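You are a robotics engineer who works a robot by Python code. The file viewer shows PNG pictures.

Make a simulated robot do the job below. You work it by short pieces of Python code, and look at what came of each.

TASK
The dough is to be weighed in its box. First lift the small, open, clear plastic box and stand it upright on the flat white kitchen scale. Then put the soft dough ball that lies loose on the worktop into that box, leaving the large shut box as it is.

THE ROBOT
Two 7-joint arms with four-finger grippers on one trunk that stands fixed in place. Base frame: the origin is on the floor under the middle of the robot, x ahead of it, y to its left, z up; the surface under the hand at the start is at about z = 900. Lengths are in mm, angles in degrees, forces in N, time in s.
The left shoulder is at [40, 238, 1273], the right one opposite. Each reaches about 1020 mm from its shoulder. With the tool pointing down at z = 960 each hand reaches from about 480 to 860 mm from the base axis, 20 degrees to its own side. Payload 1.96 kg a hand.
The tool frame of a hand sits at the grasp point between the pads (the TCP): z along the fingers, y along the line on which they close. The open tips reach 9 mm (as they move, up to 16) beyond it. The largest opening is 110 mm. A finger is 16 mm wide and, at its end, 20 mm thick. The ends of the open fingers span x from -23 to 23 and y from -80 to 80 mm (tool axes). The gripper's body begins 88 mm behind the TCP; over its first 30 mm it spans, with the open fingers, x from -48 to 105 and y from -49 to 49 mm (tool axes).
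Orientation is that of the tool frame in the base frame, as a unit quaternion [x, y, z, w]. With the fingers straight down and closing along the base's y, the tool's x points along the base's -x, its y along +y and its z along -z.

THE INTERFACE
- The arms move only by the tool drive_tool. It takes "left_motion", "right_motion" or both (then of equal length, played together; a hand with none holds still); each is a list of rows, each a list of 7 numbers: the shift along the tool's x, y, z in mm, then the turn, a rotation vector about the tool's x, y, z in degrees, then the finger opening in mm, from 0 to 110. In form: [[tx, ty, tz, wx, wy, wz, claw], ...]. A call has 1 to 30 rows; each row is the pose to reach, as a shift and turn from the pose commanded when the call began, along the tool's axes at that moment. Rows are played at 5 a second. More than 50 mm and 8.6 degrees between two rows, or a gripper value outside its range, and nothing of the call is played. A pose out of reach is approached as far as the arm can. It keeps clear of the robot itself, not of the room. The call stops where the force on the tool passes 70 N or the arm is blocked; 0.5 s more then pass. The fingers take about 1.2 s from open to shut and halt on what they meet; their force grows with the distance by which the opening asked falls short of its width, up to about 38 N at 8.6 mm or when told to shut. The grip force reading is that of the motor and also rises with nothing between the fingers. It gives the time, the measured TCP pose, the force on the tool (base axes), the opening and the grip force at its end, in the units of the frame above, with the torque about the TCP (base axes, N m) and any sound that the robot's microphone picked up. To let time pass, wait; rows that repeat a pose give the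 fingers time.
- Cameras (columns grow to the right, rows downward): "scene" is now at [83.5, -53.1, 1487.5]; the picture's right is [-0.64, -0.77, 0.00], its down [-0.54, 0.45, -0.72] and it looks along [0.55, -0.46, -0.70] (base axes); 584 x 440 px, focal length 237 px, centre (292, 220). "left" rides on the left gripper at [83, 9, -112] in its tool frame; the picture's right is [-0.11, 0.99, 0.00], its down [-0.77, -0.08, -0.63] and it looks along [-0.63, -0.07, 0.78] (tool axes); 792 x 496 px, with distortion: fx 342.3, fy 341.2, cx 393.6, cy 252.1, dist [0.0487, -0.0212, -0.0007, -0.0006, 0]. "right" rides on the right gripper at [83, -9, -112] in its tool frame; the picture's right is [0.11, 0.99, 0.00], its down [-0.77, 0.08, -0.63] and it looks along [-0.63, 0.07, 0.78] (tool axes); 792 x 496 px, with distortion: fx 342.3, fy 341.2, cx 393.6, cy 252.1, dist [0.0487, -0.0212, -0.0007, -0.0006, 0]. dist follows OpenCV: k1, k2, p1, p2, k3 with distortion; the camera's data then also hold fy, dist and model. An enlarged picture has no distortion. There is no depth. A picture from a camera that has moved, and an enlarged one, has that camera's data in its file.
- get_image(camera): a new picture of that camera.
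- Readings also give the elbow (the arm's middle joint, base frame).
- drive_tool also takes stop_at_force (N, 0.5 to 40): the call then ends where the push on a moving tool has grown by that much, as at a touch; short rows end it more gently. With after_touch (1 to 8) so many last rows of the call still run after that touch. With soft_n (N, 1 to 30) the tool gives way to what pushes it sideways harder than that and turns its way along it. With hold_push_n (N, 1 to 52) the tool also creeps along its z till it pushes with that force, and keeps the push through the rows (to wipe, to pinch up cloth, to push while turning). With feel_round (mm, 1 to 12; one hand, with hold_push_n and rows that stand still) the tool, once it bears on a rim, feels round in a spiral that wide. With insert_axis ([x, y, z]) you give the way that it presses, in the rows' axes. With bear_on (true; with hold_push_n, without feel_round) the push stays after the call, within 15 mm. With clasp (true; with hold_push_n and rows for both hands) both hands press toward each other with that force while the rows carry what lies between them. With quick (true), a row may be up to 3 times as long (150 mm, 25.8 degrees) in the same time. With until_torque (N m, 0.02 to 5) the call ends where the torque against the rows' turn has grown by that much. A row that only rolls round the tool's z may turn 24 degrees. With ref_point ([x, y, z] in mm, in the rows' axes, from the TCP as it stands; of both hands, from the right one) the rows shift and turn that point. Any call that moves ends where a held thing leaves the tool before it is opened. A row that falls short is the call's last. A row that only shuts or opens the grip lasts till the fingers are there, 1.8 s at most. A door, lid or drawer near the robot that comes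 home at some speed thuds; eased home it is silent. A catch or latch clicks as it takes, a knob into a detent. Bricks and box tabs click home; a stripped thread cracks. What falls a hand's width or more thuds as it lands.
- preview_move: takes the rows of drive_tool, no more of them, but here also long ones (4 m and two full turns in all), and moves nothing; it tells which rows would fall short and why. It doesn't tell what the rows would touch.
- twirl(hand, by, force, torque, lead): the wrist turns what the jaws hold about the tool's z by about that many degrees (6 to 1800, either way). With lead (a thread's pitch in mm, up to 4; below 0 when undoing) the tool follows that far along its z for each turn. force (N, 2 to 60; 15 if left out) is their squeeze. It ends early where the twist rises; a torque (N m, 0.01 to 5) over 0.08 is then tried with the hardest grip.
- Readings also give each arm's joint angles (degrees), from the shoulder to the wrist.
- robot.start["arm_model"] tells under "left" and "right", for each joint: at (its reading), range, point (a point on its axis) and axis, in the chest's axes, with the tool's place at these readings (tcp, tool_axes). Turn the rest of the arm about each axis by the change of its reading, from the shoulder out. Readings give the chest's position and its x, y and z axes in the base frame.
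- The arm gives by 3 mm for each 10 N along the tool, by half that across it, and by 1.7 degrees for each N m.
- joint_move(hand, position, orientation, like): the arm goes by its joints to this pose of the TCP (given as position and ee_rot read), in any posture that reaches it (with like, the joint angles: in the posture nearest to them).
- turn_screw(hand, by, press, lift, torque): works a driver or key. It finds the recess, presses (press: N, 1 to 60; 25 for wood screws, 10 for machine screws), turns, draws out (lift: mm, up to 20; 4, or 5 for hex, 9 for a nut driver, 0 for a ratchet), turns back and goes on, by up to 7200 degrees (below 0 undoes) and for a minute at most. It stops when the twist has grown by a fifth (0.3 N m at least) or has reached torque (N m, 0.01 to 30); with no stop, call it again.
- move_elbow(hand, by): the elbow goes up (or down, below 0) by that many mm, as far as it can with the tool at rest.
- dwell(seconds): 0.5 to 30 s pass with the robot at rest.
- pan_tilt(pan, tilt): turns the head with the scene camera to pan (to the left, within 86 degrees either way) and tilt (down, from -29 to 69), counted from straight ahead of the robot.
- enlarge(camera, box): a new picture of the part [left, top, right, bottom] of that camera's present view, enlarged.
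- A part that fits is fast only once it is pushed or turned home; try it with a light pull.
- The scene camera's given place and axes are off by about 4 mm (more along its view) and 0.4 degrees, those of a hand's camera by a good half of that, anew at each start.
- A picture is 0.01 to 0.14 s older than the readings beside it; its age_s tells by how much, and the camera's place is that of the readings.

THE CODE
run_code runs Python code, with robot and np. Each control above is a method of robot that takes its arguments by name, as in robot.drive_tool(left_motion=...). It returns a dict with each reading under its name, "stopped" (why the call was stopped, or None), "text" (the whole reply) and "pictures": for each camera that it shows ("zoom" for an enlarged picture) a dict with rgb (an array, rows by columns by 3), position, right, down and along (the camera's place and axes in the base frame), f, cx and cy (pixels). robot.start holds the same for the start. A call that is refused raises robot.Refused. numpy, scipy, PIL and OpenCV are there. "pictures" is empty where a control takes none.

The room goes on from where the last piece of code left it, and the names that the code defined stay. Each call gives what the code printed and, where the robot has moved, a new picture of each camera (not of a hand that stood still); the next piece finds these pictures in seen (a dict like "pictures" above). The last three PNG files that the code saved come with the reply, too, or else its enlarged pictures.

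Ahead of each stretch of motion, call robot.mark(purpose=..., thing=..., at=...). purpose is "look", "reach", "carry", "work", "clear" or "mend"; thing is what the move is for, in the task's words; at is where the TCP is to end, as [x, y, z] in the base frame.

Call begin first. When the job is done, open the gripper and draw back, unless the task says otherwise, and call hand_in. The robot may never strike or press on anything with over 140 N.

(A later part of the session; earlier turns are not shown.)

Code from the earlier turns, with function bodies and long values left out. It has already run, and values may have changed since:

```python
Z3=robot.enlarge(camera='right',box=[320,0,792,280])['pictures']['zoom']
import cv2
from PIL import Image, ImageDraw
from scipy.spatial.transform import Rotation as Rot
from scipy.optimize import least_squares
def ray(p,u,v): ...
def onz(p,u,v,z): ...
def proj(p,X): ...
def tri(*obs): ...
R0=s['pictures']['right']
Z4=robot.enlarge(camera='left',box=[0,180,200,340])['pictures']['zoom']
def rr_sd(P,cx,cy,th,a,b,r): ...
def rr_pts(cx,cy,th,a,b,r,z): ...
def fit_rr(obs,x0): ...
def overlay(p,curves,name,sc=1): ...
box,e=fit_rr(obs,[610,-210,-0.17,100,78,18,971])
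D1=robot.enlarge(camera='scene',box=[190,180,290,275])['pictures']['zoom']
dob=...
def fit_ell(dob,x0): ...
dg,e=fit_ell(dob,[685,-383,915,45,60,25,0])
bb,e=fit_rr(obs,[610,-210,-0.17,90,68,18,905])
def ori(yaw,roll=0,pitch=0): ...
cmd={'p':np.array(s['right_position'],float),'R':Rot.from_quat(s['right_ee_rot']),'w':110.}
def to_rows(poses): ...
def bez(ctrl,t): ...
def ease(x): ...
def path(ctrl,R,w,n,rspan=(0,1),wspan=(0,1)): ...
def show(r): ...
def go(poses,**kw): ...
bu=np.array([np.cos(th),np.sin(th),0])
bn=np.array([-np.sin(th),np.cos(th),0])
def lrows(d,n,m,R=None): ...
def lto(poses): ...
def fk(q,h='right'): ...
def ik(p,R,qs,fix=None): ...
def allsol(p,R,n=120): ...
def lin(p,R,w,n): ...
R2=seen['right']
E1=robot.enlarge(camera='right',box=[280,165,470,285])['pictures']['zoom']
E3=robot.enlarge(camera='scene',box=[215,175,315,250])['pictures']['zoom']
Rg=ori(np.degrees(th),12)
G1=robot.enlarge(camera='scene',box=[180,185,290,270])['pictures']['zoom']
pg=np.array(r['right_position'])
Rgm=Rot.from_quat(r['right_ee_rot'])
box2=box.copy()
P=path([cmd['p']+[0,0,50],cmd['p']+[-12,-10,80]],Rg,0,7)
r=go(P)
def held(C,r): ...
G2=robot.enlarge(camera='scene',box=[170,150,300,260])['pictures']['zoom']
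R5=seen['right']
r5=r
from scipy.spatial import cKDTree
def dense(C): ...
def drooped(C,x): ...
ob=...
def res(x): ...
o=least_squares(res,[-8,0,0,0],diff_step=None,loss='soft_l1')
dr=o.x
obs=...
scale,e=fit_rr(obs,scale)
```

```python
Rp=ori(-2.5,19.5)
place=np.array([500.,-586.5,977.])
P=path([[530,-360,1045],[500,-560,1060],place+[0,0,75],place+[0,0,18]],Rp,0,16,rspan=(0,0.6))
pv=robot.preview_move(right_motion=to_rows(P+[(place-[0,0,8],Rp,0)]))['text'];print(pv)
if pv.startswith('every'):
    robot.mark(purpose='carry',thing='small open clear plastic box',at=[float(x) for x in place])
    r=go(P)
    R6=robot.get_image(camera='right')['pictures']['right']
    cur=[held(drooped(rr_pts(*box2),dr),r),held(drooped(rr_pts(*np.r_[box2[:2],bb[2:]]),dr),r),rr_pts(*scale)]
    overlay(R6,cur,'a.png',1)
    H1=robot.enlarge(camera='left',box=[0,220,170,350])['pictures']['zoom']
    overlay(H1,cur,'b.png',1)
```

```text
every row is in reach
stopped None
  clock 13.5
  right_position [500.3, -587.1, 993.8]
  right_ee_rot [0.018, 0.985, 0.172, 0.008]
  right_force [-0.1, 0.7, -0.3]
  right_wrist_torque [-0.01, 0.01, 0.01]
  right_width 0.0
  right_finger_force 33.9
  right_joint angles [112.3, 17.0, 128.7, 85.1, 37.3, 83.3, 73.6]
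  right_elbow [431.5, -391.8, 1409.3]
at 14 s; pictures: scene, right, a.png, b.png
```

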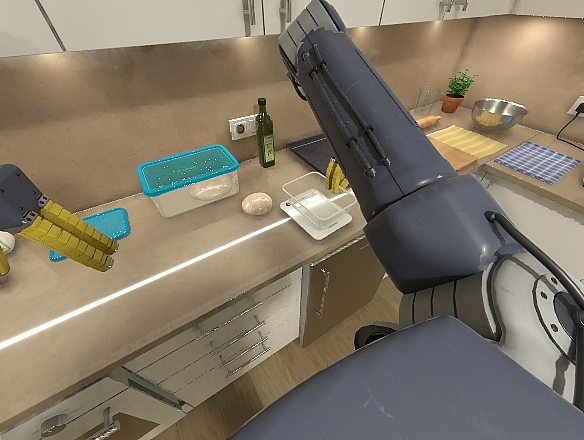

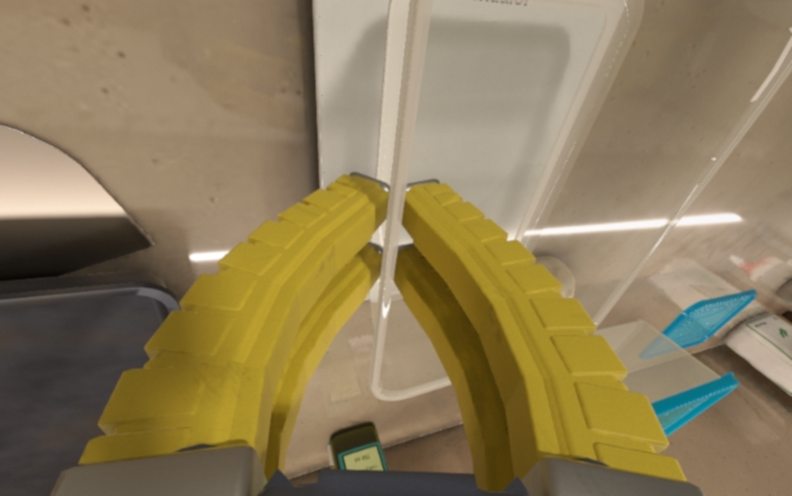

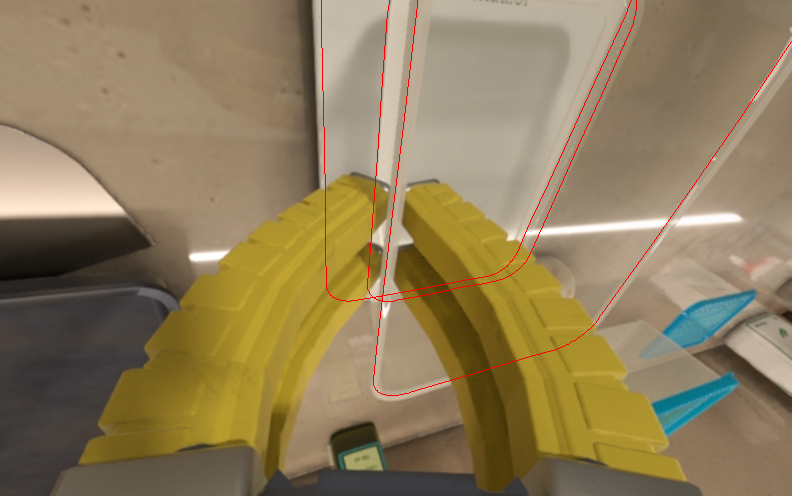

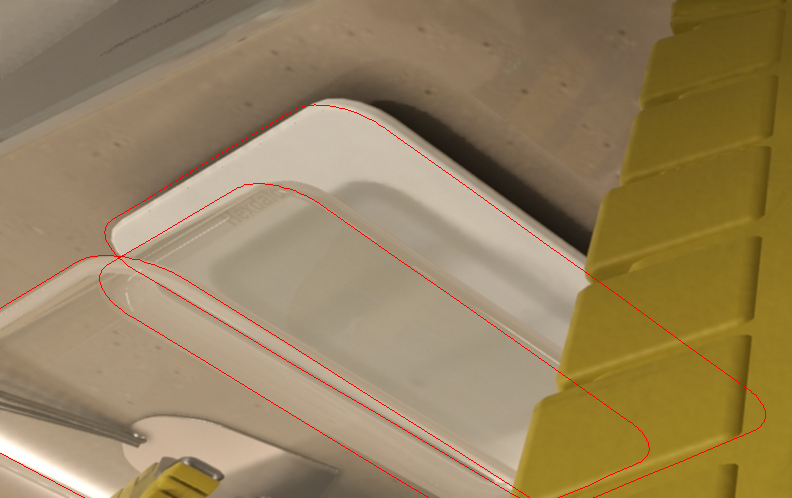

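```python
H2=robot.enlarge(camera='scene',box=[265,160,375,245])['pictures']['zoom']
overlay(H2,cur,'a.png',2)
overlay(H2,[],'b.png',2)
print([ (c.mean(0),c[:,2].min(),c[:,2].max()) for c in cur])
```

```text
[(array([ 502.7, -516.1, 1006.4]), np.float64(1002.4852563184565), np.float64(1010.3747436259359)), (array([ 504.5, -516.8,  947.8]), np.float64(944.4156649500229), np.float64(951.1889072838432)), (array([ 514.7, -516.4,  918.9]), np.float64(918.9453033911018), np.float64(918.9453033911018))]
at 14 s; pictures: a.png, b.png
```

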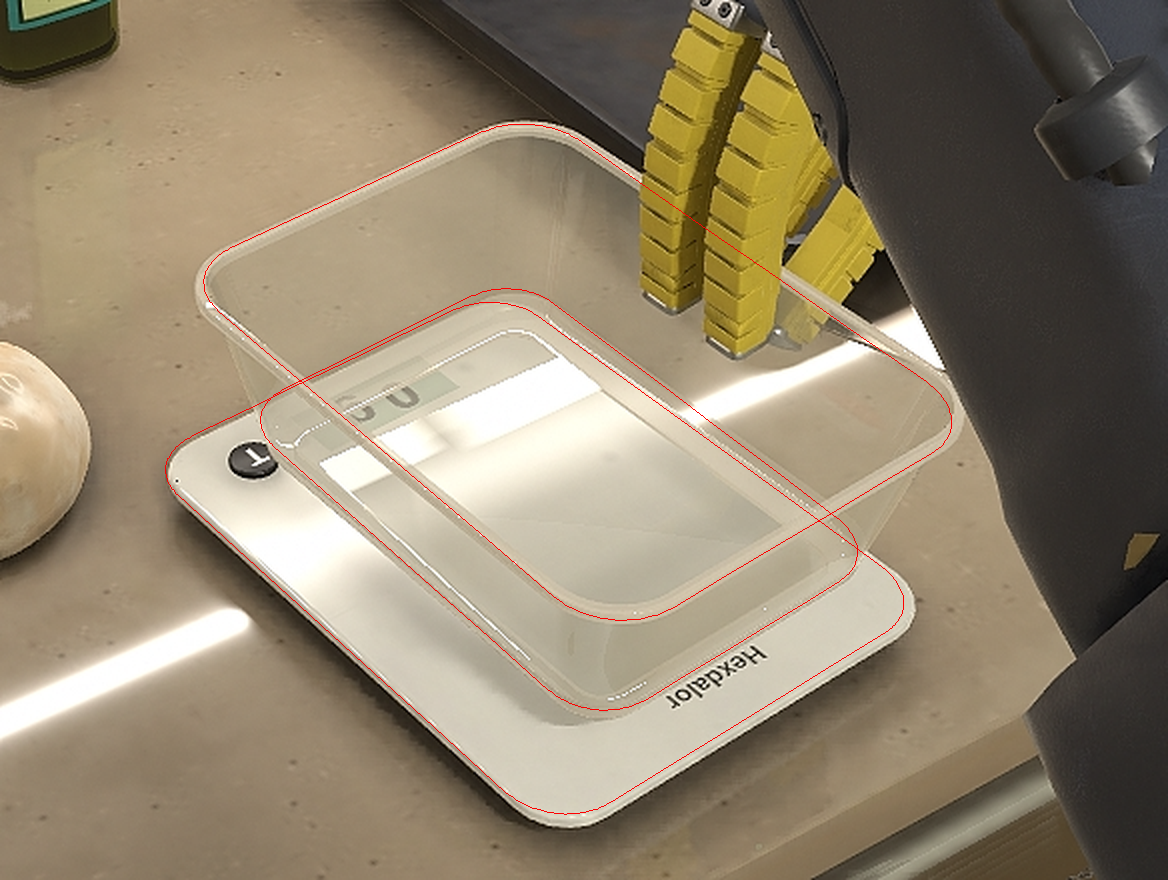

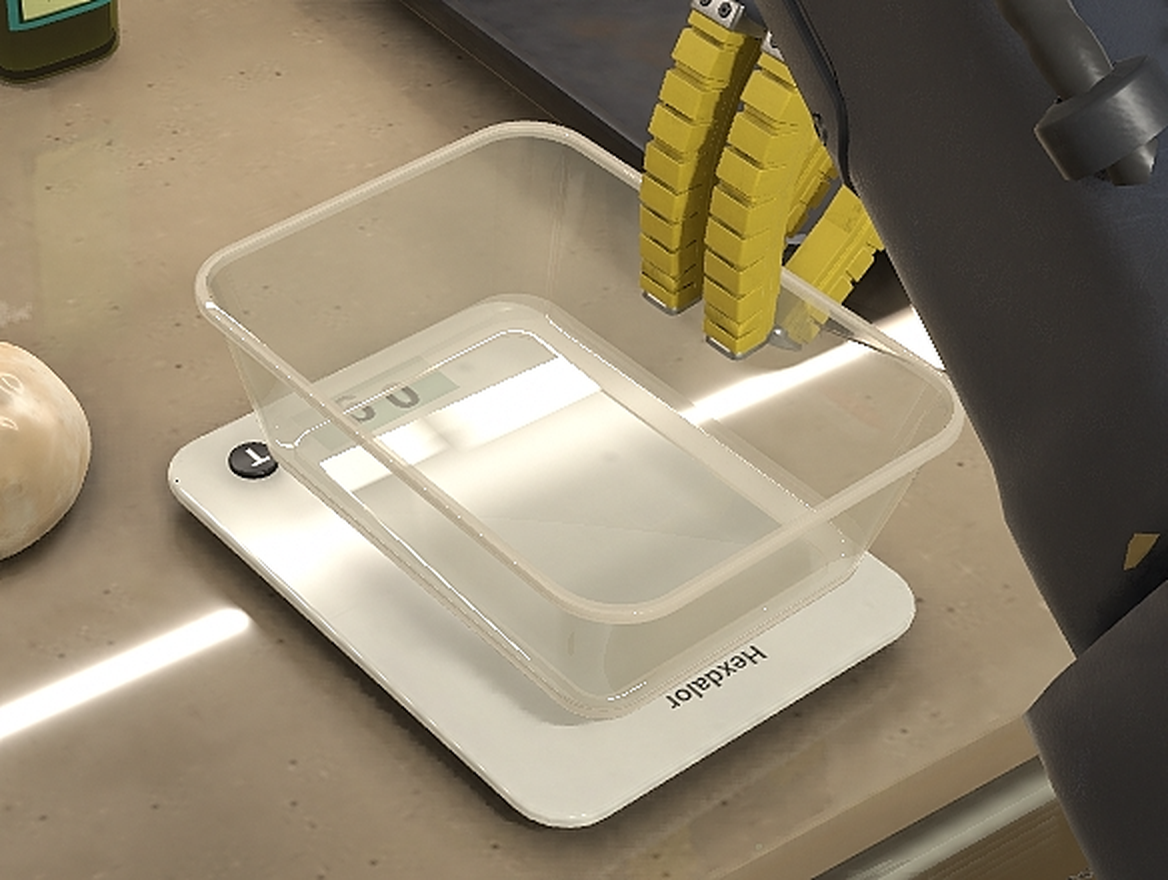

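```python
p0=cmd['p'].copy()
P=[(p0+[-7*a,-2*a,-dz],Rp,0) for a,dz in [(.35,2.5),(.75,6),(1,9.5),(1,12.5),(1,15),(1,17),(1,19),(1,21),(1,23),(1,25),(1,27)]]
robot.mark(purpose='carry',thing='small open clear plastic box',at=[493.,-588.5,975.])
r=go(P,stop_at_force=3)
H3=robot.enlarge(camera='scene',box=[265,160,375,245])['pictures']['zoom']
overlay(H3,[],'b.png',2)
```

```text
stopped stopped in row 11 (right hand): the force on the tool changed by as much as was asked; the commanded pose now lies on the row's line, as far along as the tool got
  clock 16.1
  right_position [494.2, -588.4, 974.0]
  right_ee_rot [0.018, 0.985, 0.172, 0.008]
  right_force [0.6, 0.4, 1.2]
  right_wrist_torque [-0.06, 0.06, 0.0]
  right_width 0.3
  right_finger_force 33.8
  right_joint angles [110.4, 17.7, 129.3, 85.4, 39.3, 82.1, 72.3]
  right_elbow [437.9, -401.3, 1397.3]
 | stopped in row 11 (right hand): the force on the tool changed by as much as was asked; the commanded pose now lies on the row's line, as far along as the tool got
at 16 s; pictures: scene, right, b.png
```

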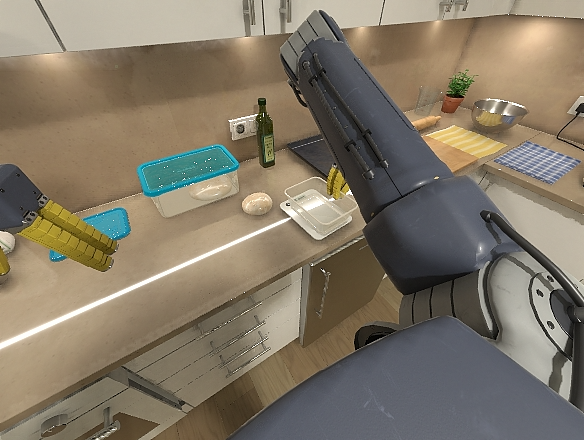

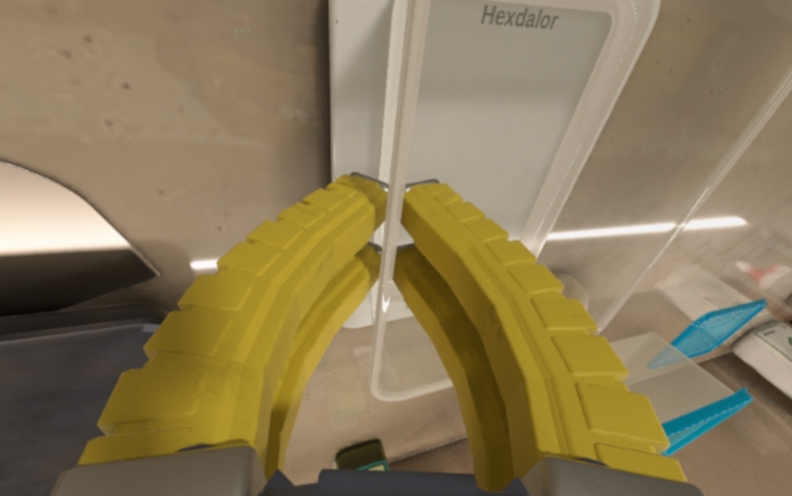

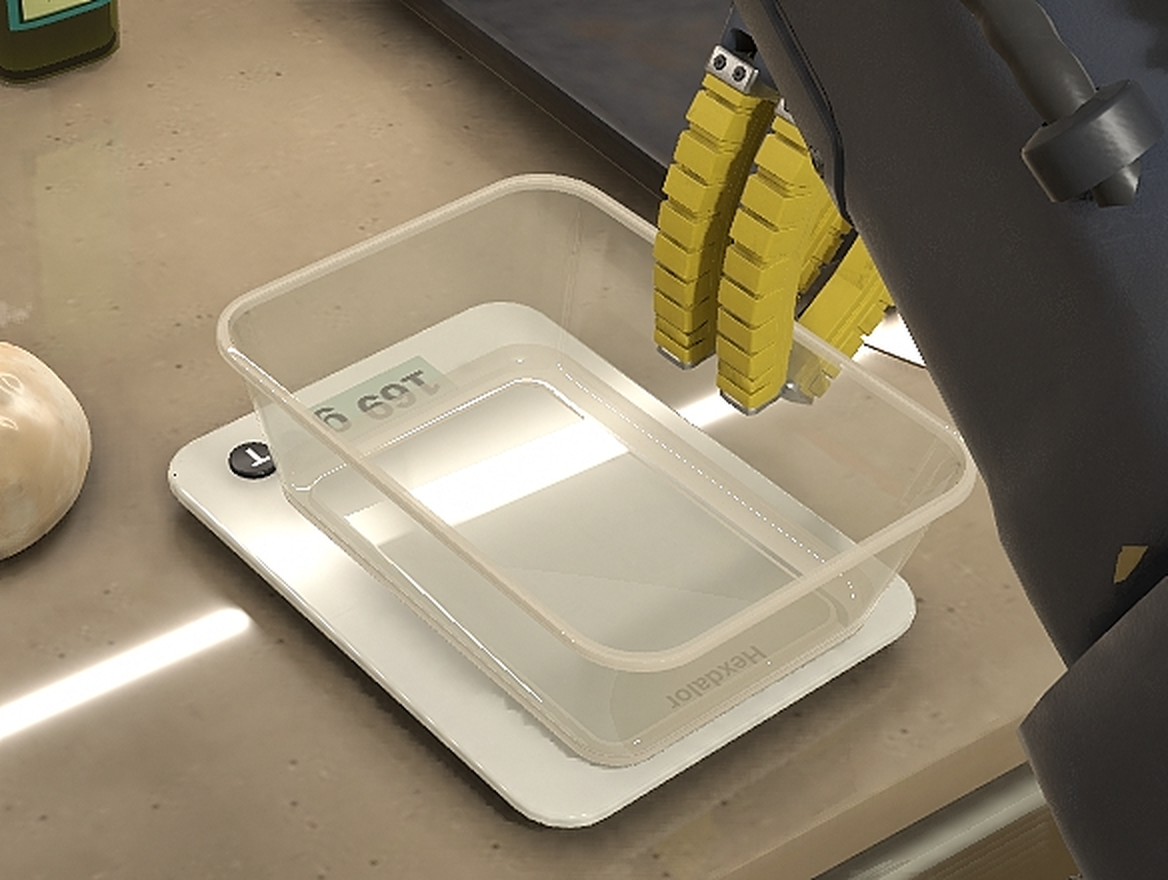

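```python
E4=robot.enlarge(camera='scene',box=[210,168,308,242])['pictures']['zoom']
dob2=dob[1:]+[(E1,[(153,245),(165,185),(205,133),(260,85),(330,55),(390,45),(450,55),(520,88),(570,122),(605,175),(621,235),(623,290),(608,330),(578,370),(520,407),(473,432),(420,439),(367,444),(300,434),(245,413),(195,375),(167,315)]),
(E3,[(157,180),(168,148),(192,123),(225,109),(265,103),(300,113),(325,135),(335,163),(327,195),(300,220),(270,232),(235,235),(195,229),(168,213)])]
dg,e=fit_ell(dob2,dg);print(dg,np.degrees(dg[6]),np.abs(e).mean())
from matplotlib.path import Path as MP
```

```text
[ 685.8 -386.9  911.9   53.6   57.4   30.7   -0.2] -10.286316367890453 1.267840892517484
Traceback (most recent call last):
  File "code24", line 6, in <module>
    from matplotlib.path import Path as MP
ModuleNotFoundError: No module named 'matplotlib'
at 16 s; pictures: 077_zoom.png
```

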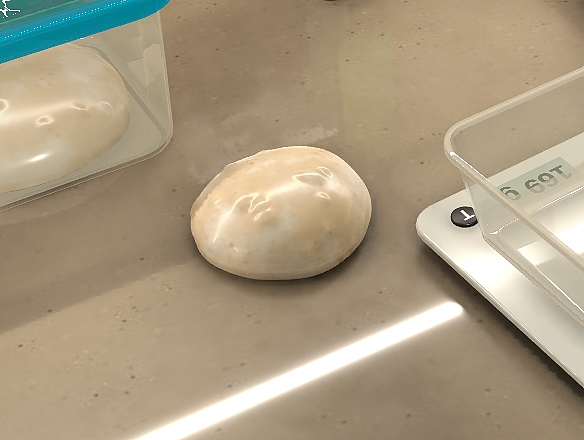

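```python
im=Image.new('RGB',(1500,1000),'white');d=ImageDraw.Draw(im)
cols=['red','green','blue','orange']
for i,z in enumerate((903,910,917,924,932,940)):
    ox,oy=250+500*(i%3),250+500*(i//3)
    f=lambda P:(ox-(P[1]+386)*2.6,oy-(P[0]-684)*2.6)
    for g in range(-80,81,20):
        d.line([f((684+g,-466)),f((684+g,-306))],fill='#ddd' if g else '#999');d.line([f((604,-386+g)),f((764,-386+g))],fill='#ddd' if g else '#999')
    poly=None
    for (p,l),c in zip(dob2,cols):
        Q=np.array([onz(p,u,v,z) for u,v in l]);d.line([f(q) for q in list(Q)+[Q[0]]],fill=c)
        Hh=cv2.convexHull(Q[:,:2].astype(np.float32))
        poly=Hh if poly is None else cv2.intersectConvexConvex(poly,Hh)[1]
    poly=poly.reshape(-1,2);d.text((ox-240,oy-240),str(z),fill='black')
    out=[]
    for yaw in (-60,-40,-20,0,20,40,60,90):
        n=np.array([-np.sin(np.radians(yaw)),np.cos(np.radians(yaw))]);t=poly@n;out.append((yaw,round(float(t.max()-t.min()))))
    print(z,(poly.max(0)+poly.min(0))/2,out)
im.save('a.png');overlay(E4,[],'b.png',2)
```

```text
903 [ 689.4 -386.4] [(-60, 107), (-40, 102), (-20, 107), (0, 111), (20, 109), (40, 108), (60, 108), (90, 108)]
910 [ 685.2 -386.8] [(-60, 106), (-40, 99), (-20, 106), (0, 112), (20, 110), (40, 109), (60, 107), (90, 106)]
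917 [ 681. -387.] [(-60, 104), (-40, 94), (-20, 105), (0, 111), (20, 110), (40, 109), (60, 107), (90, 105)]
924 [ 676.6 -385. ] [(-60, 100), (-40, 89), (-20, 99), (0, 103), (20, 106), (40, 107), (60, 106), (90, 103)]
932 [ 671.6 -382.5] [(-60, 94), (-40, 81), (-20, 87), (0, 91), (20, 93), (40, 96), (60, 100), (90, 101)]
940 [ 668.2 -379.9] [(-60, 85), (-40, 71), (-20, 75), (0, 78), (20, 81), (40, 84), (60, 91), (90, 96)]
at 16 s; pictures: a.png, b.png
```

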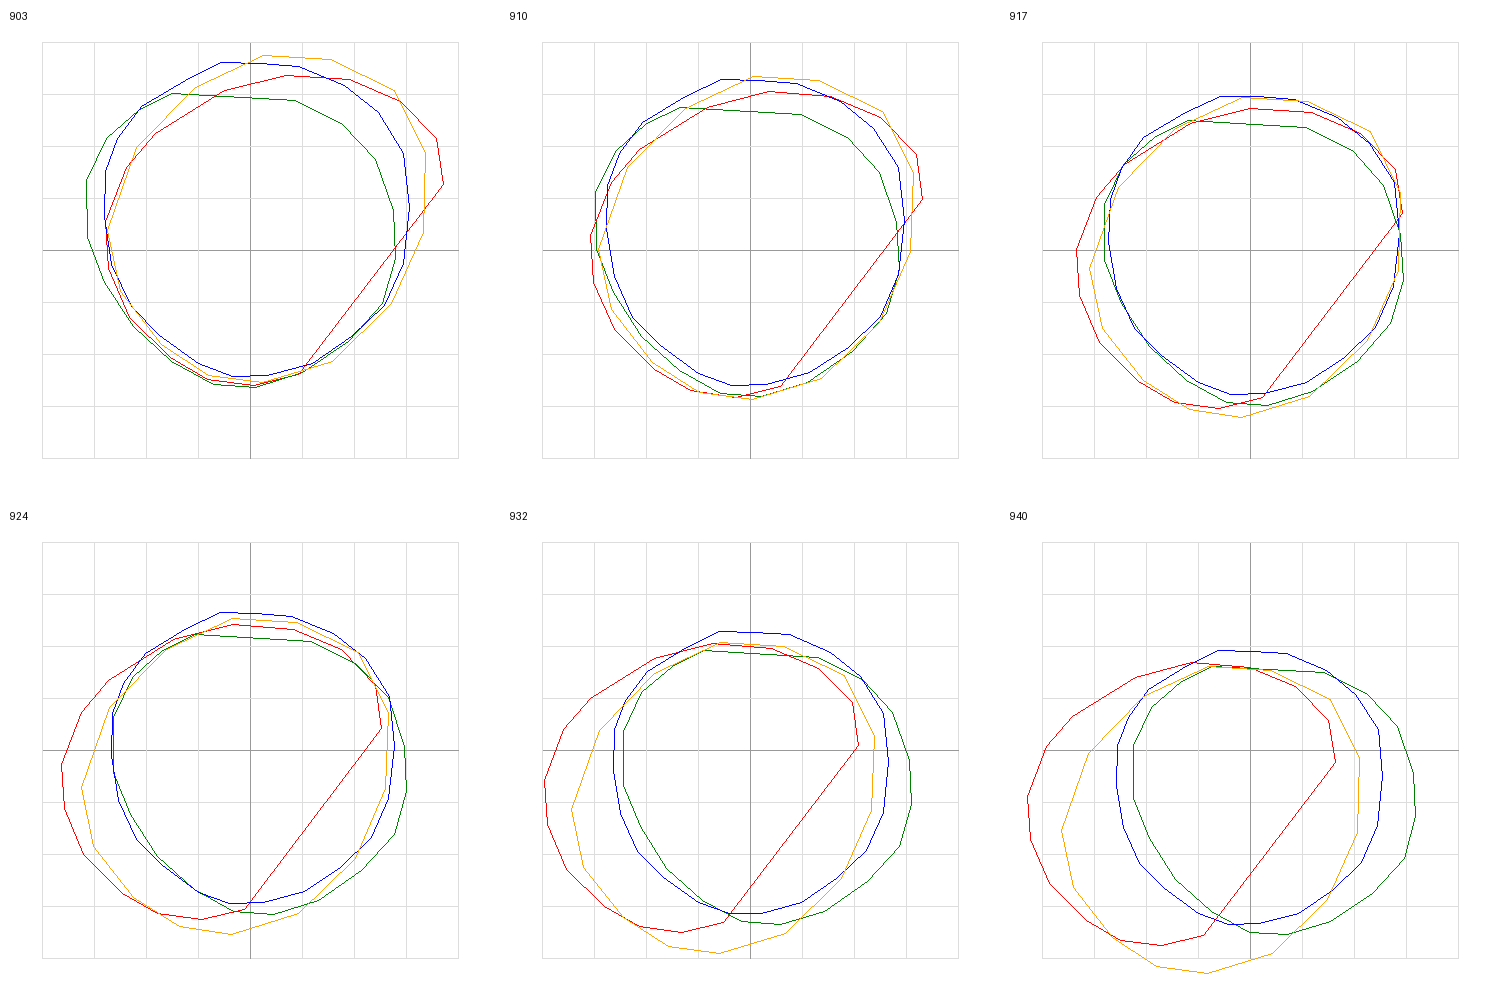

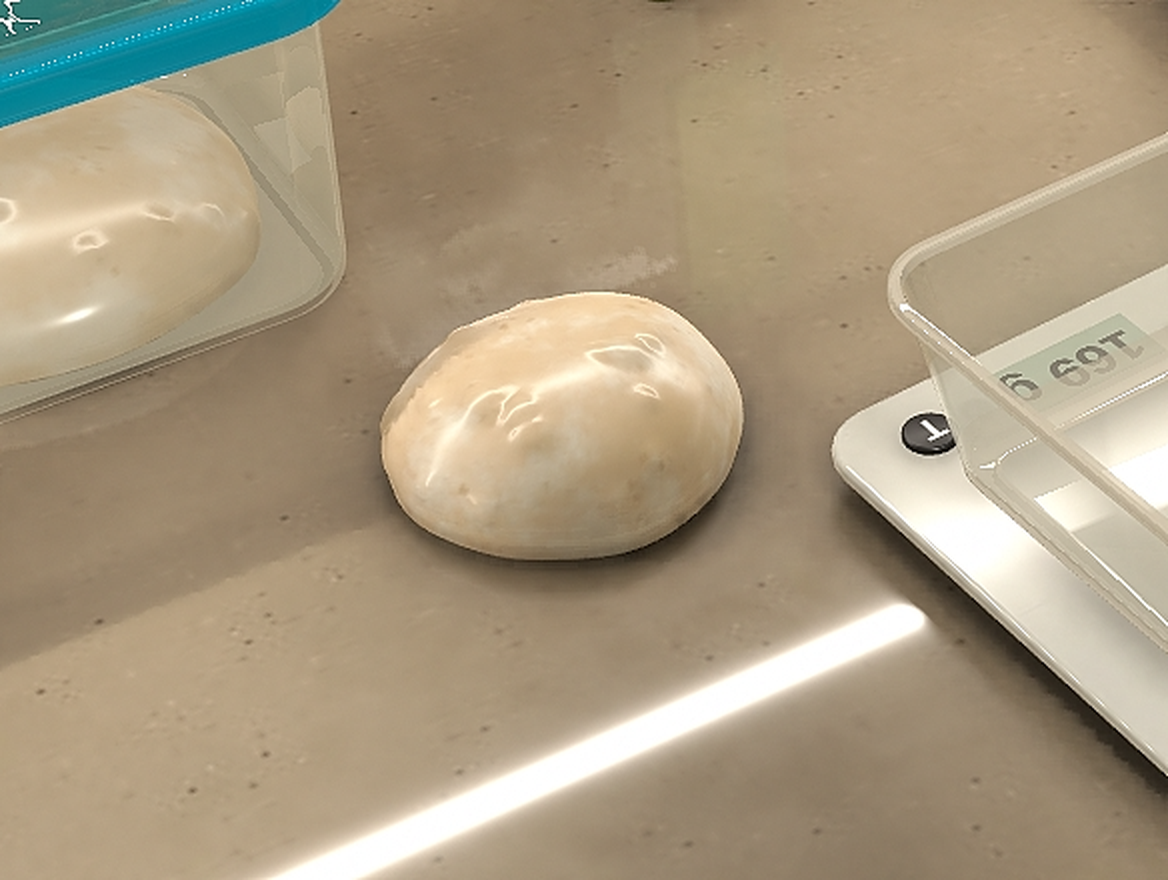

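```python
Rd=ori(87.5);zp=cmd['R'].apply([0,0,1]);p0=cmd['p'].copy()
dpre=np.array([687.,-387,992])
cmd_w=cmd['w'];cmd['w']=36.
P=path([p0+[0,-22,95],p0+[10,-30,135],[660,-400,1110],dpre+[0,0,110],dpre],Rd,110,24,rspan=(0.12,0.93),wspan=(0.15,0.75))
rows=np.array(to_rows(P));
stp=max(np.degrees((a[1].inv()*b[1]).magnitude()) for a,b in zip(P[:-1],P[1:]));print('max turn',stp)
for p,R,w in P:
    h=w/2+25;T=p+R.apply([[sx*23,sy*h,14] for sx in(-1,1) for sy in(-1,1)]);print(p,round(w),'tips minz',round(T[:,2].min()),'miny',round(T[:,1].min()),'maxx',round(T[:,0].max()))
pv=robot.preview_move(right_motion=to_rows(P+[([687,-387,917],Rd,110),([687,-387,1040],Rd,90),([498,-518,1040],Rd,90),([498,-518,940],Rd,90),([498,-518,1120],Rd,110)]))['text'];print(pv)
cmd['w']=cmd_w
```

```text
max turn 7.028780845672986
[ 494.2 -588.9  976.1] 36 tips minz 948 miny -625 maxx 519
[ 494.2 -590.3  982.2] 36 tips minz 954 miny -627 maxx 519
[ 494.4 -592.4  992. ] 36 tips minz 964 miny -629 maxx 519
[ 495.1 -594.8 1005. ] 36 tips minz 977 miny -631 maxx 520
[ 497.2 -596.5 1021.1] 36 tips minz 993 miny -633 maxx 522
[ 502.  -595.2 1039.3] 37 tips minz 1011 miny -632 maxx 527
[ 511.2 -588.3 1056.8] 43 tips minz 1028 miny -631 maxx 540
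[ 524.2 -575.5 1070.8] 49 tips minz 1042 miny -623 maxx 558
[ 539.2 -559.  1080.7] 57 tips minz 1052 miny -611 maxx 578
[ 555.3 -540.4 1087.6] 64 tips minz 1059 miny -596 maxx 600
[ 572.1 -520.5 1092. ] 71 tips minz 1064 miny -579 maxx 624
[ 589.  -500.  1094.5] 79 tips minz 1067 miny -560 maxx 647
[ 606.  -479.4 1094.9] 87 tips minz 1069 miny -540 maxx 671
[ 622.8 -459.2 1093.4] 94 tips minz 1069 miny -518 maxx 694
[ 639.  -439.8 1089.5] 102 tips minz 1067 miny -495 maxx 715
[ 654.2 -421.9 1082.6] 109 tips minz 1062 miny -473 maxx 735
[ 667.5 -406.7 1071.8] 110 tips minz 1053 miny -452 maxx 750
[ 677.4 -396.  1056.6] 110 tips minz 1040 miny -435 maxx 760
[ 683.  -390.3 1039.6] 110 tips minz 1024 miny -423 maxx 765
[ 685.6 -388.  1023.7] 110 tips minz 1010 miny -415 maxx 767
[ 686.6 -387.2 1010.4] 110 tips minz 996 miny -414 maxx 768
[ 686.9 -387.  1000.4] 110 tips minz 986 miny -414 maxx 768
[ 687.  -387.   994.2] 110 tips minz 980 miny -413 maxx 768
[ 687. -387.  992.] 110 tips minz 978 miny -413 maxx 768
every row is in reach
at 16 s; pictures: scene
```

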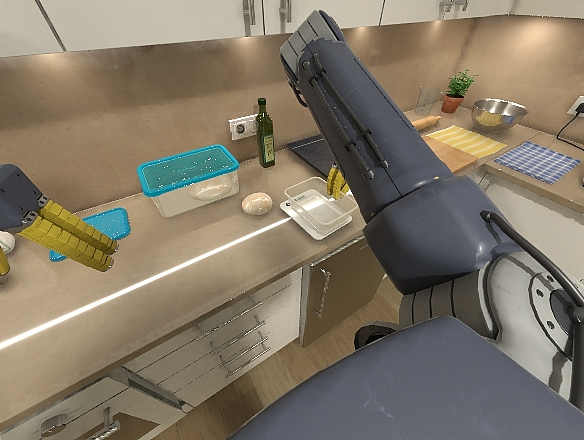

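```python
X,_=tri((R0,348,217),(R2,67,232),(R6,191,257));print('cupboard underside about',1800-X[2])
robot.mark(purpose='clear',thing='small open clear plastic box',at=[500.,-596.,1030.])
r=go([(cmd['p'],cmd['R'],36)])
if r['stopped'] is None and r['right_width']>28:
    P=path([p0+[0,-25,90],p0+[5,-32,112],[665,-395,1075],dpre+[0,0,85],dpre],Rd,110,21,rspan=(0.13,0.93),wspan=(0.16,0.78))
    pv=robot.preview_move(right_motion=to_rows(P))['text'];print(pv)
    if pv.startswith('every'):
        robot.mark(purpose='reach',thing='soft dough ball',at=[687.,-387.,918.])
        r=go(P)
        J1=robot.enlarge(camera='scene',box=[215,150,375,250])['pictures']['zoom']
        J2=robot.enlarge(camera='right',box=[140,0,640,313])['pictures']['zoom']
```

```text
cupboard underside about 957.7710054699752
stopped None
  clock 17.1
  right_position [494.1, -588.1, 973.0]
  right_ee_rot [0.018, 0.985, 0.172, 0.008]
  right_force [-0.5, 0.3, -0.5]
  right_wrist_torque [-0.01, 0.0, 0.01]
  right_width 36.8
  right_finger_force 4.0
  right_joint angles [110.4, 17.6, 129.4, 85.6, 39.6, 81.9, 72.3]
  right_elbow [433.5, -396.1, 1396.6]
every row is in reach
stopped None
  clock 21.6
  right_position [688.2, -387.6, 989.2]
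  right_ee_rot [-0.689, 0.724, 0.002, -0.002]
  right_force [-0.5, 0.0, -0.5]
  right_wrist_torque [0.02, 0.0, 0.01]
  right_width 110.0
  right_finger_force 0.1
  right_joint angles [107.3, -10.5, 133.7, 74.5, 39.1, 69.2, 25.8]
  right_elbow [466.5, -183.3, 1381.4]
at 22 s; pictures: scene, right, 083_zoom.png, 084_zoom.png
```

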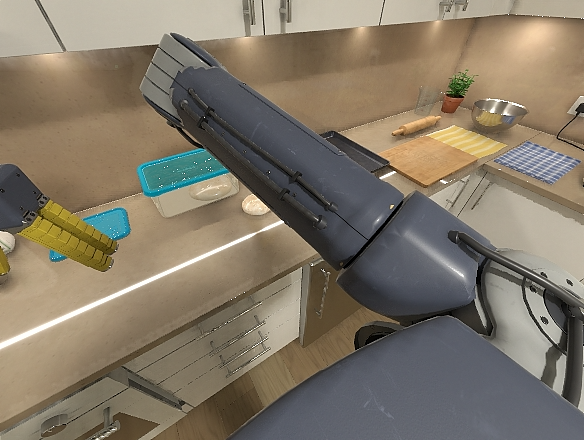

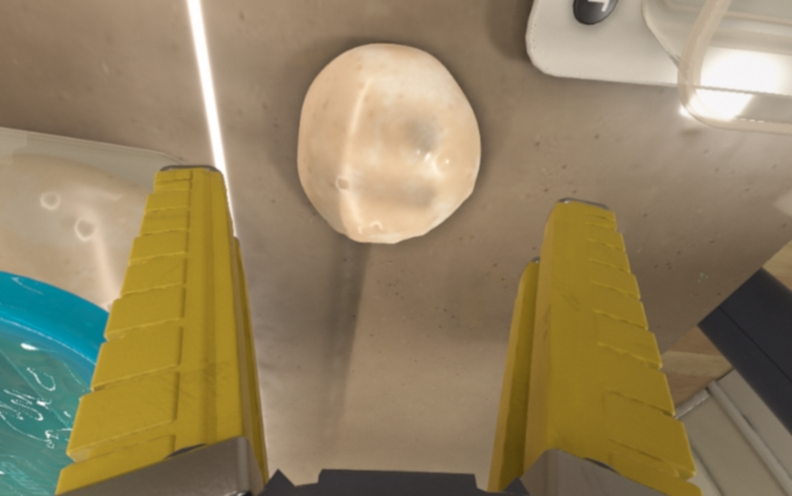

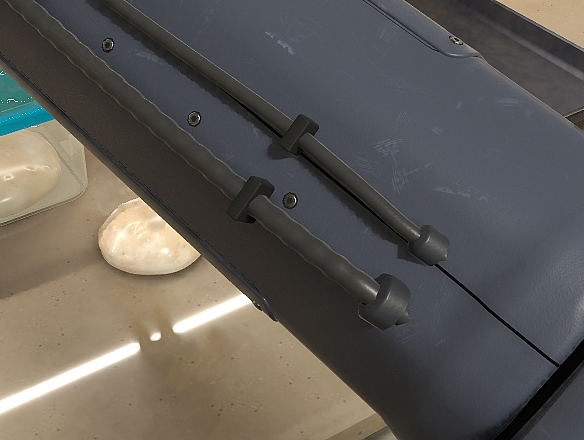

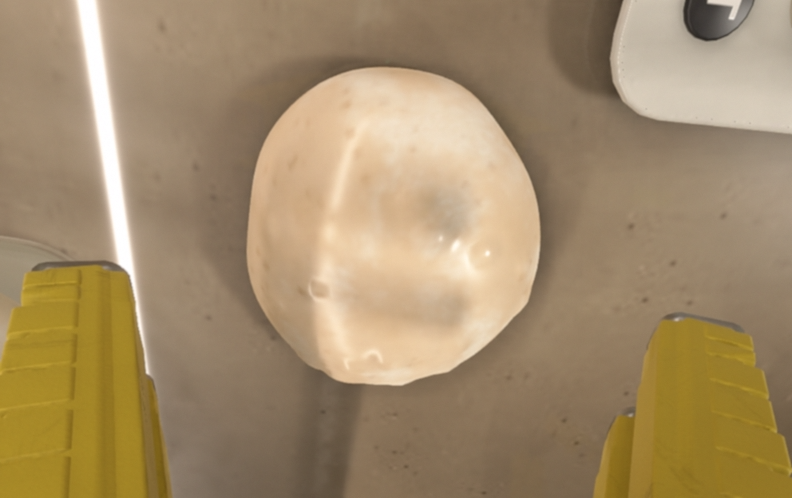

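```python
R7=seen['right']
l=[(247,240),(251,185),(265,140),(295,102),(335,76),(380,67),(425,71),(470,92),(500,130),(528,175),(540,230),(535,275),(526,305),(490,342),(448,371),(402,385),(350,383),(315,367),(280,335),(255,290)]
for z in (905,912,920):
    Q=np.array([onz(J2,u,v,z) for u,v in l]);print(z,Q.min(0),Q.max(0),(Q.min(0)+Q.max(0))/2,np.ptp(Q,axis=0))
dg,e=fit_ell(dob2+[(J2,l)],dg);print(dg,np.degrees(dg[6]),np.abs(e).mean())
dg_,e=fit_ell(dob2[1:3]+[(J2,l)],dg);print(dg_,np.degrees(dg_[6]),np.abs(e).mean())
# finger tips' inner edges as seen
print(onz(J2,124,270,989.2-12),onz(J2,666,318,989.2-12))
print(cmd['p'],r['right_position'])
```

```text
905 [ 633.6 -443.4  905. ] [ 744.2 -319.5  905. ] [ 688.9 -381.5  905. ] [110.6 123.9   0. ]
912 [ 635.6 -444.4  912. ] [ 742.4 -324.9  912. ] [ 689.  -384.7  912. ] [106.7 119.5   0. ]
920 [ 638.  -445.6  920. ] [ 740.3 -331.   920. ] [ 689.2 -388.3  920. ] [102.2 114.5   0. ]
[ 688.  -386.9  910.1   54.    57.6   30.8   -0.1] -3.395940119405576 1.4899970059574972
[ 689.  -386.3  908.3   53.5   57.5   36.8   -0. ] -0.4378607418653704 1.3888019307791104
[ 756.5 -406.9  977.2] [ 618.  -400.8  977.2]
[ 687. -387.  992.] [688.2, -387.6, 989.2]
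at 22 s; pictures: none, as the robot has not moved
```

```python
cmd['p']=np.array(r['right_position'],float)
robot.mark(purpose='reach',thing='soft dough ball',at=[689.,-386.5,918.5])
r=go(path([[689.3,-386.5,918.5]],Rd,110,7))
```

```text
stopped None
  clock 23.4
  right_position [688.6, -387.6, 919.6]
  right_ee_rot [-0.689, 0.724, 0.002, -0.002]
  right_force [-0.1, -0.2, -0.4]
  right_wrist_torque [0.01, 0.03, 0.01]
  right_width 110.0
  right_finger_force 0.1
  right_joint angles [99.5, -10.7, 131.5, 71.7, 46.6, 66.8, 24.8]
  right_elbow [477.7, -183.1, 1322.0]
at 23 s; pictures: scene, right
```

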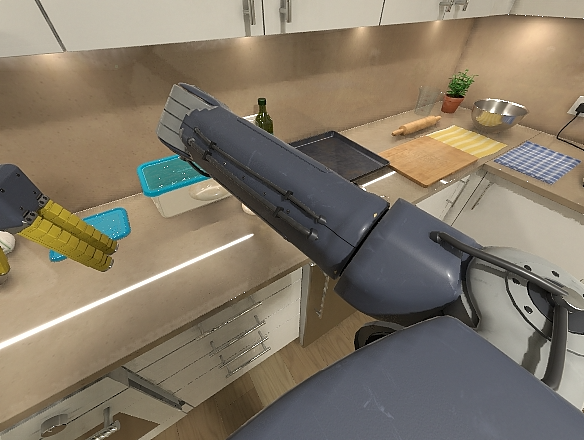

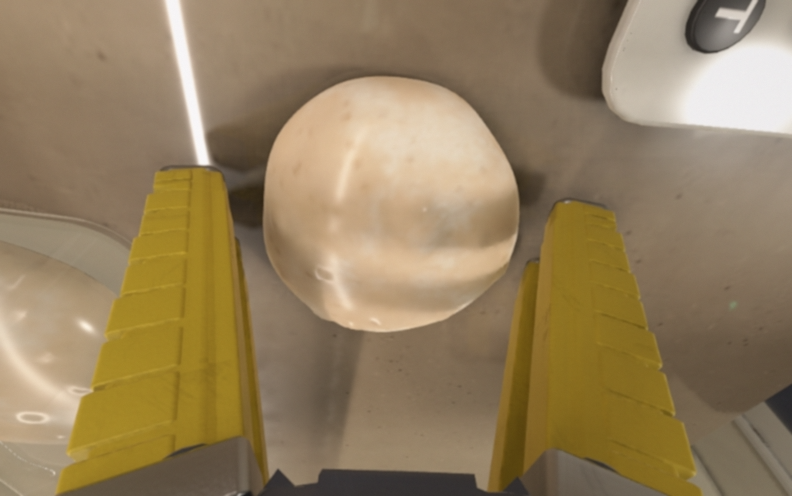

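```python
r=go([(cmd['p'],cmd['R'],78)])
```

```text
stopped None
  clock 24.3
  right_position [688.8, -387.5, 920.6]
  right_ee_rot [-0.689, 0.724, 0.002, -0.002]
  right_force [-0.1, 0.6, 1.5]
  right_wrist_torque [0.01, 0.0, -0.04]
  right_width 80.7
  right_finger_force 8.4
  right_joint angles [99.5, -10.7, 131.5, 71.7, 46.5, 66.8, 24.8]
  right_elbow [477.7, -183.1, 1322.0]
at 24 s; pictures: scene, right
```

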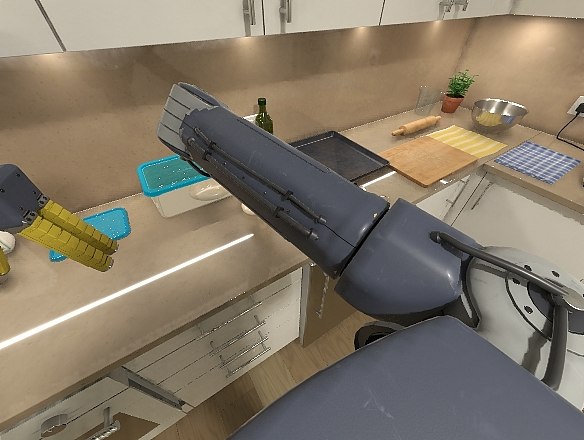

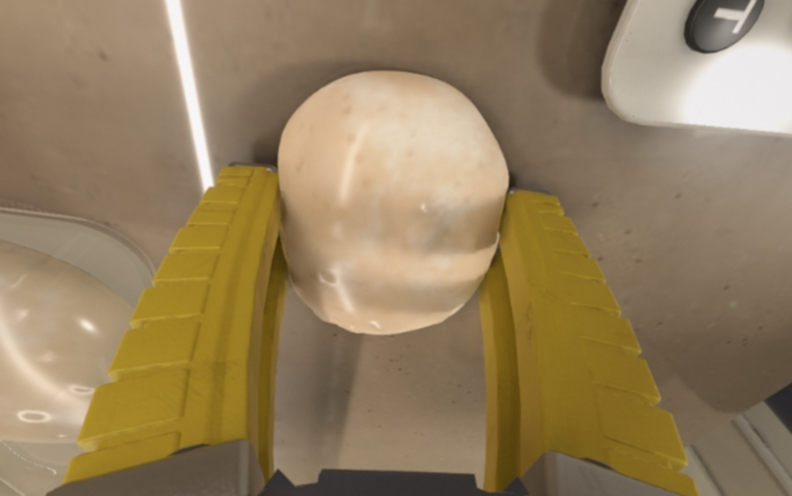

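```python
robot.mark(purpose='carry',thing='soft dough ball',at=[498.,-518.,942.])
p0=cmd['p'].copy()
cmd['w']=66.
P=[(p0,Rd,66)]*2+path([p0+[0,0,60]],Rd,66,7)
r=go(P)
K1=robot.enlarge(camera='scene',box=[215,160,315,235])['pictures']['zoom']
```

```text
stopped None
  clock 27.1
  right_position [687.2, -385.9, 979.9]
  right_ee_rot [-0.689, 0.725, 0.003, -0.001]
  right_force [0.4, 0.6, -2.6]
  right_wrist_torque [0.01, 0.05, -0.01]
  right_width 66.3
  right_finger_force 5.5
  right_joint angles [105.1, -11.7, 130.8, 74.4, 42.3, 70.9, 23.8]
  right_elbow [467.3, -172.5, 1366.1]
at 27 s; pictures: scene, right, 091_zoom.png
```

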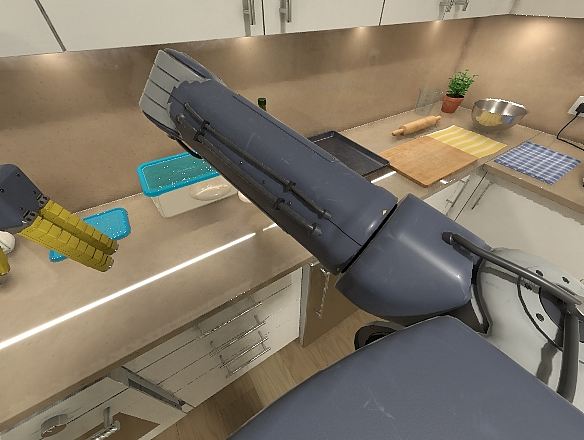

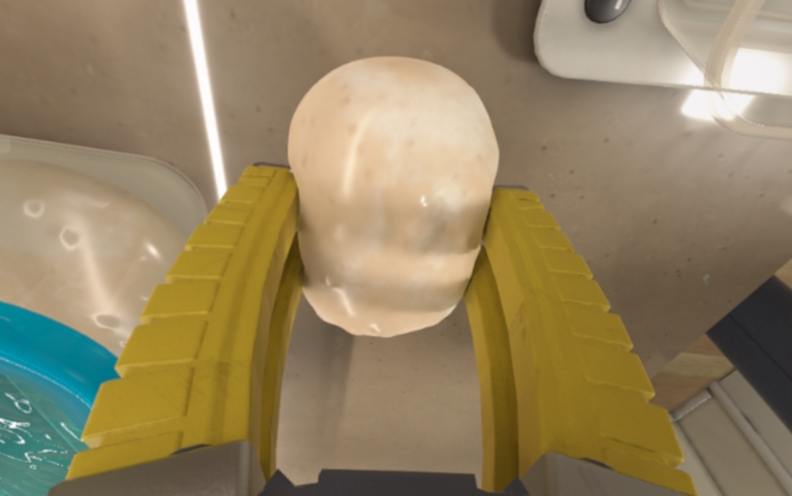

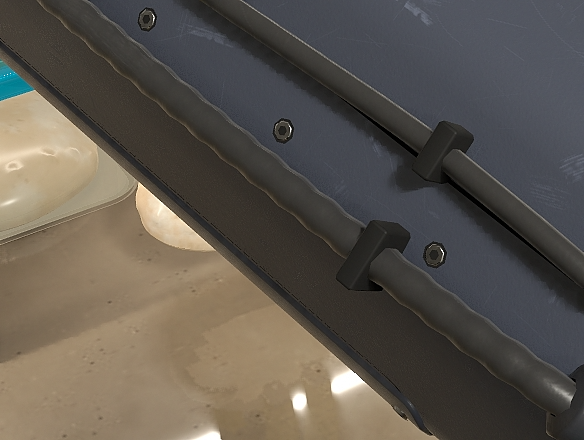

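```python
R8=seen['right'];pt=np.array(r['right_position'])
l=[(288,150),(298,105),(330,72),(385,56),(440,65),(478,98),(498,155),(470,285),(440,320),(385,336),(345,332),(315,312),(302,290)]
for dz in (-10,-4,2):
    Q=np.array([onz(R8,u,v,pt[2]+dz) for u,v in l])-pt;print(dz,Q.min(0),Q.max(0),np.ptp(Q,axis=0))
# box on the scale, from the head view (compared with the same camera's view of it before)
def fit_xy(p,l,z,x0):
    Q=np.array([onz(p,u,v,z) for u,v in l]);o=least_squares(lambda x:rr_sd(Q,x[0],x[1],x[2],x[3],x[4],23),x0);return o.x
b0=fit_xy(D1,[(85,139),(160,117),(240,93),(275,99),(320,175),(365,250),(355,278),(270,313),(160,356),(128,353),(100,295),(80,235)],971,[609,-212,-.18,104,78])
b1=fit_xy(H3,np.array([(223,330),(260,292),(400,230),(530,180),(590,192),(640,224),(860,372),(960,445),(950,497),(800,578),(660,657),(590,650),(450,535),(300,408)])/2,988.5,[498,-518,0,104,78])
print(b0,b1,np.degrees([b0[2],b1[2]]))
boxS=np.r_[b1[:2]-(b0[:2]-box[:2]),b1[2],box[3:6],988.5];print(boxS)
overlay(R8,[rr_pts(*boxS),rr_pts(*scale)],'a.png')
H4=robot.enlarge(camera='left',box=[0,220,170,350])['pictures']['zoom'];overlay(H4,[rr_pts(*boxS),rr_pts(*scale)],'b.png')
```

```text
-10 [-40.1 -64.5 -10. ] [ 43.2  75.3 -10. ] [ 83.3 139.9   0. ]
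-4 [-37.9 -65.5  -4. ] [41.3 67.4 -4. ] [ 79.2 132.9   0. ]
2 [-35.6 -66.6   2. ] [39.4 59.5  2. ] [ 75.1 126.    0. ]
[ 611.7 -213.2   -0.2  105.7   77.8] [ 497.1 -520.4   -0.1  105.    78. ] [-11.5  -2.9]
[ 494.8 -519.8   -0.1  104.6   78.1   23.8  988.5]
at 27 s; pictures: a.png, b.png
```

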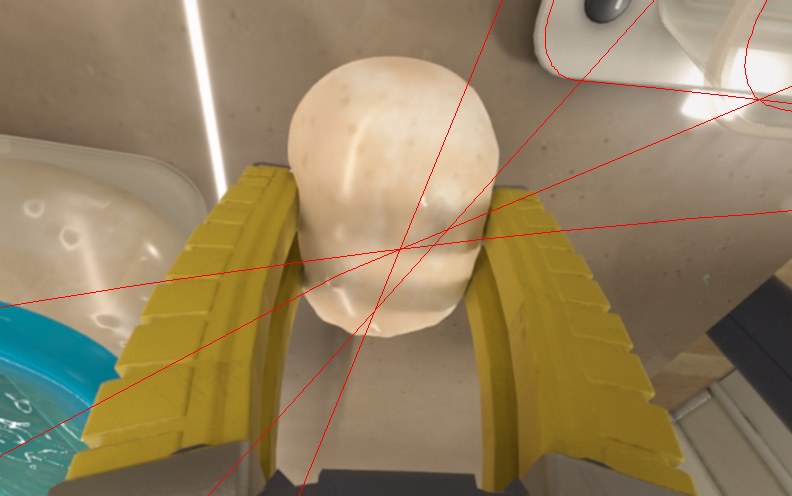

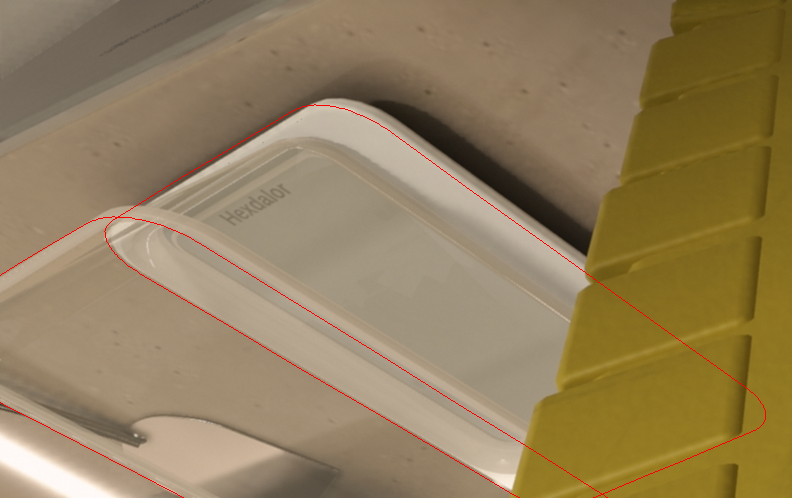

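```python
p0=cmd['p'].copy();over=np.array([498.,-514,1022])
P=path([p0+[0,0,75],p0+[-10,-8,100],over+[20,12,55],over],Rd,66,13)
for p,_,_ in P: print(p)
pv=robot.preview_move(right_motion=to_rows(P+[([498,-514,940],Rd,66)]))['text'];print(pv)
if pv.startswith('every'):
    robot.mark(purpose='carry',thing='soft dough ball',at=[498.,-514.,942.])
    r=go(P)
    K2=robot.enlarge(camera='scene',box=[265,160,375,245])['pictures']['zoom']
    K3=robot.enlarge(camera='left',box=[0,220,200,400])['pictures']['zoom']
```

```text
[ 689.3 -386.5  983.5]
[ 688.9 -386.8  997.4]
[ 686.  -388.9 1018.2]
[ 674.7 -396.6 1040.9]
[ 652.7 -411.6 1056.1]
[ 625.7 -429.8 1062.9]
[ 597.4 -448.7 1064.2]
[ 569.8 -467.1 1061.5]
[ 544.5 -483.8 1055.7]
[ 523.3 -497.7 1047.1]
[ 508.  -507.7 1036.5]
[ 500.  -512.8 1026.4]
[ 498. -514. 1022.]
every row is in reach
stopped None
  clock 30.1
  right_position [498.0, -513.4, 1024.8]
  right_ee_rot [-0.69, 0.724, 0.003, -0.002]
  right_force [-0.1, 0.2, -2.8]
  right_wrist_torque [0.01, -0.02, 0.02]
  right_width 66.0
  right_finger_force 4.8
  right_joint angles [119.4, -1.2, 130.8, 105.1, 48.4, 56.1, -4.4]
  right_elbow [438.1, -250.3, 1471.6]
at 30 s; pictures: scene, right, 096_zoom.png, 097_zoom.png
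```

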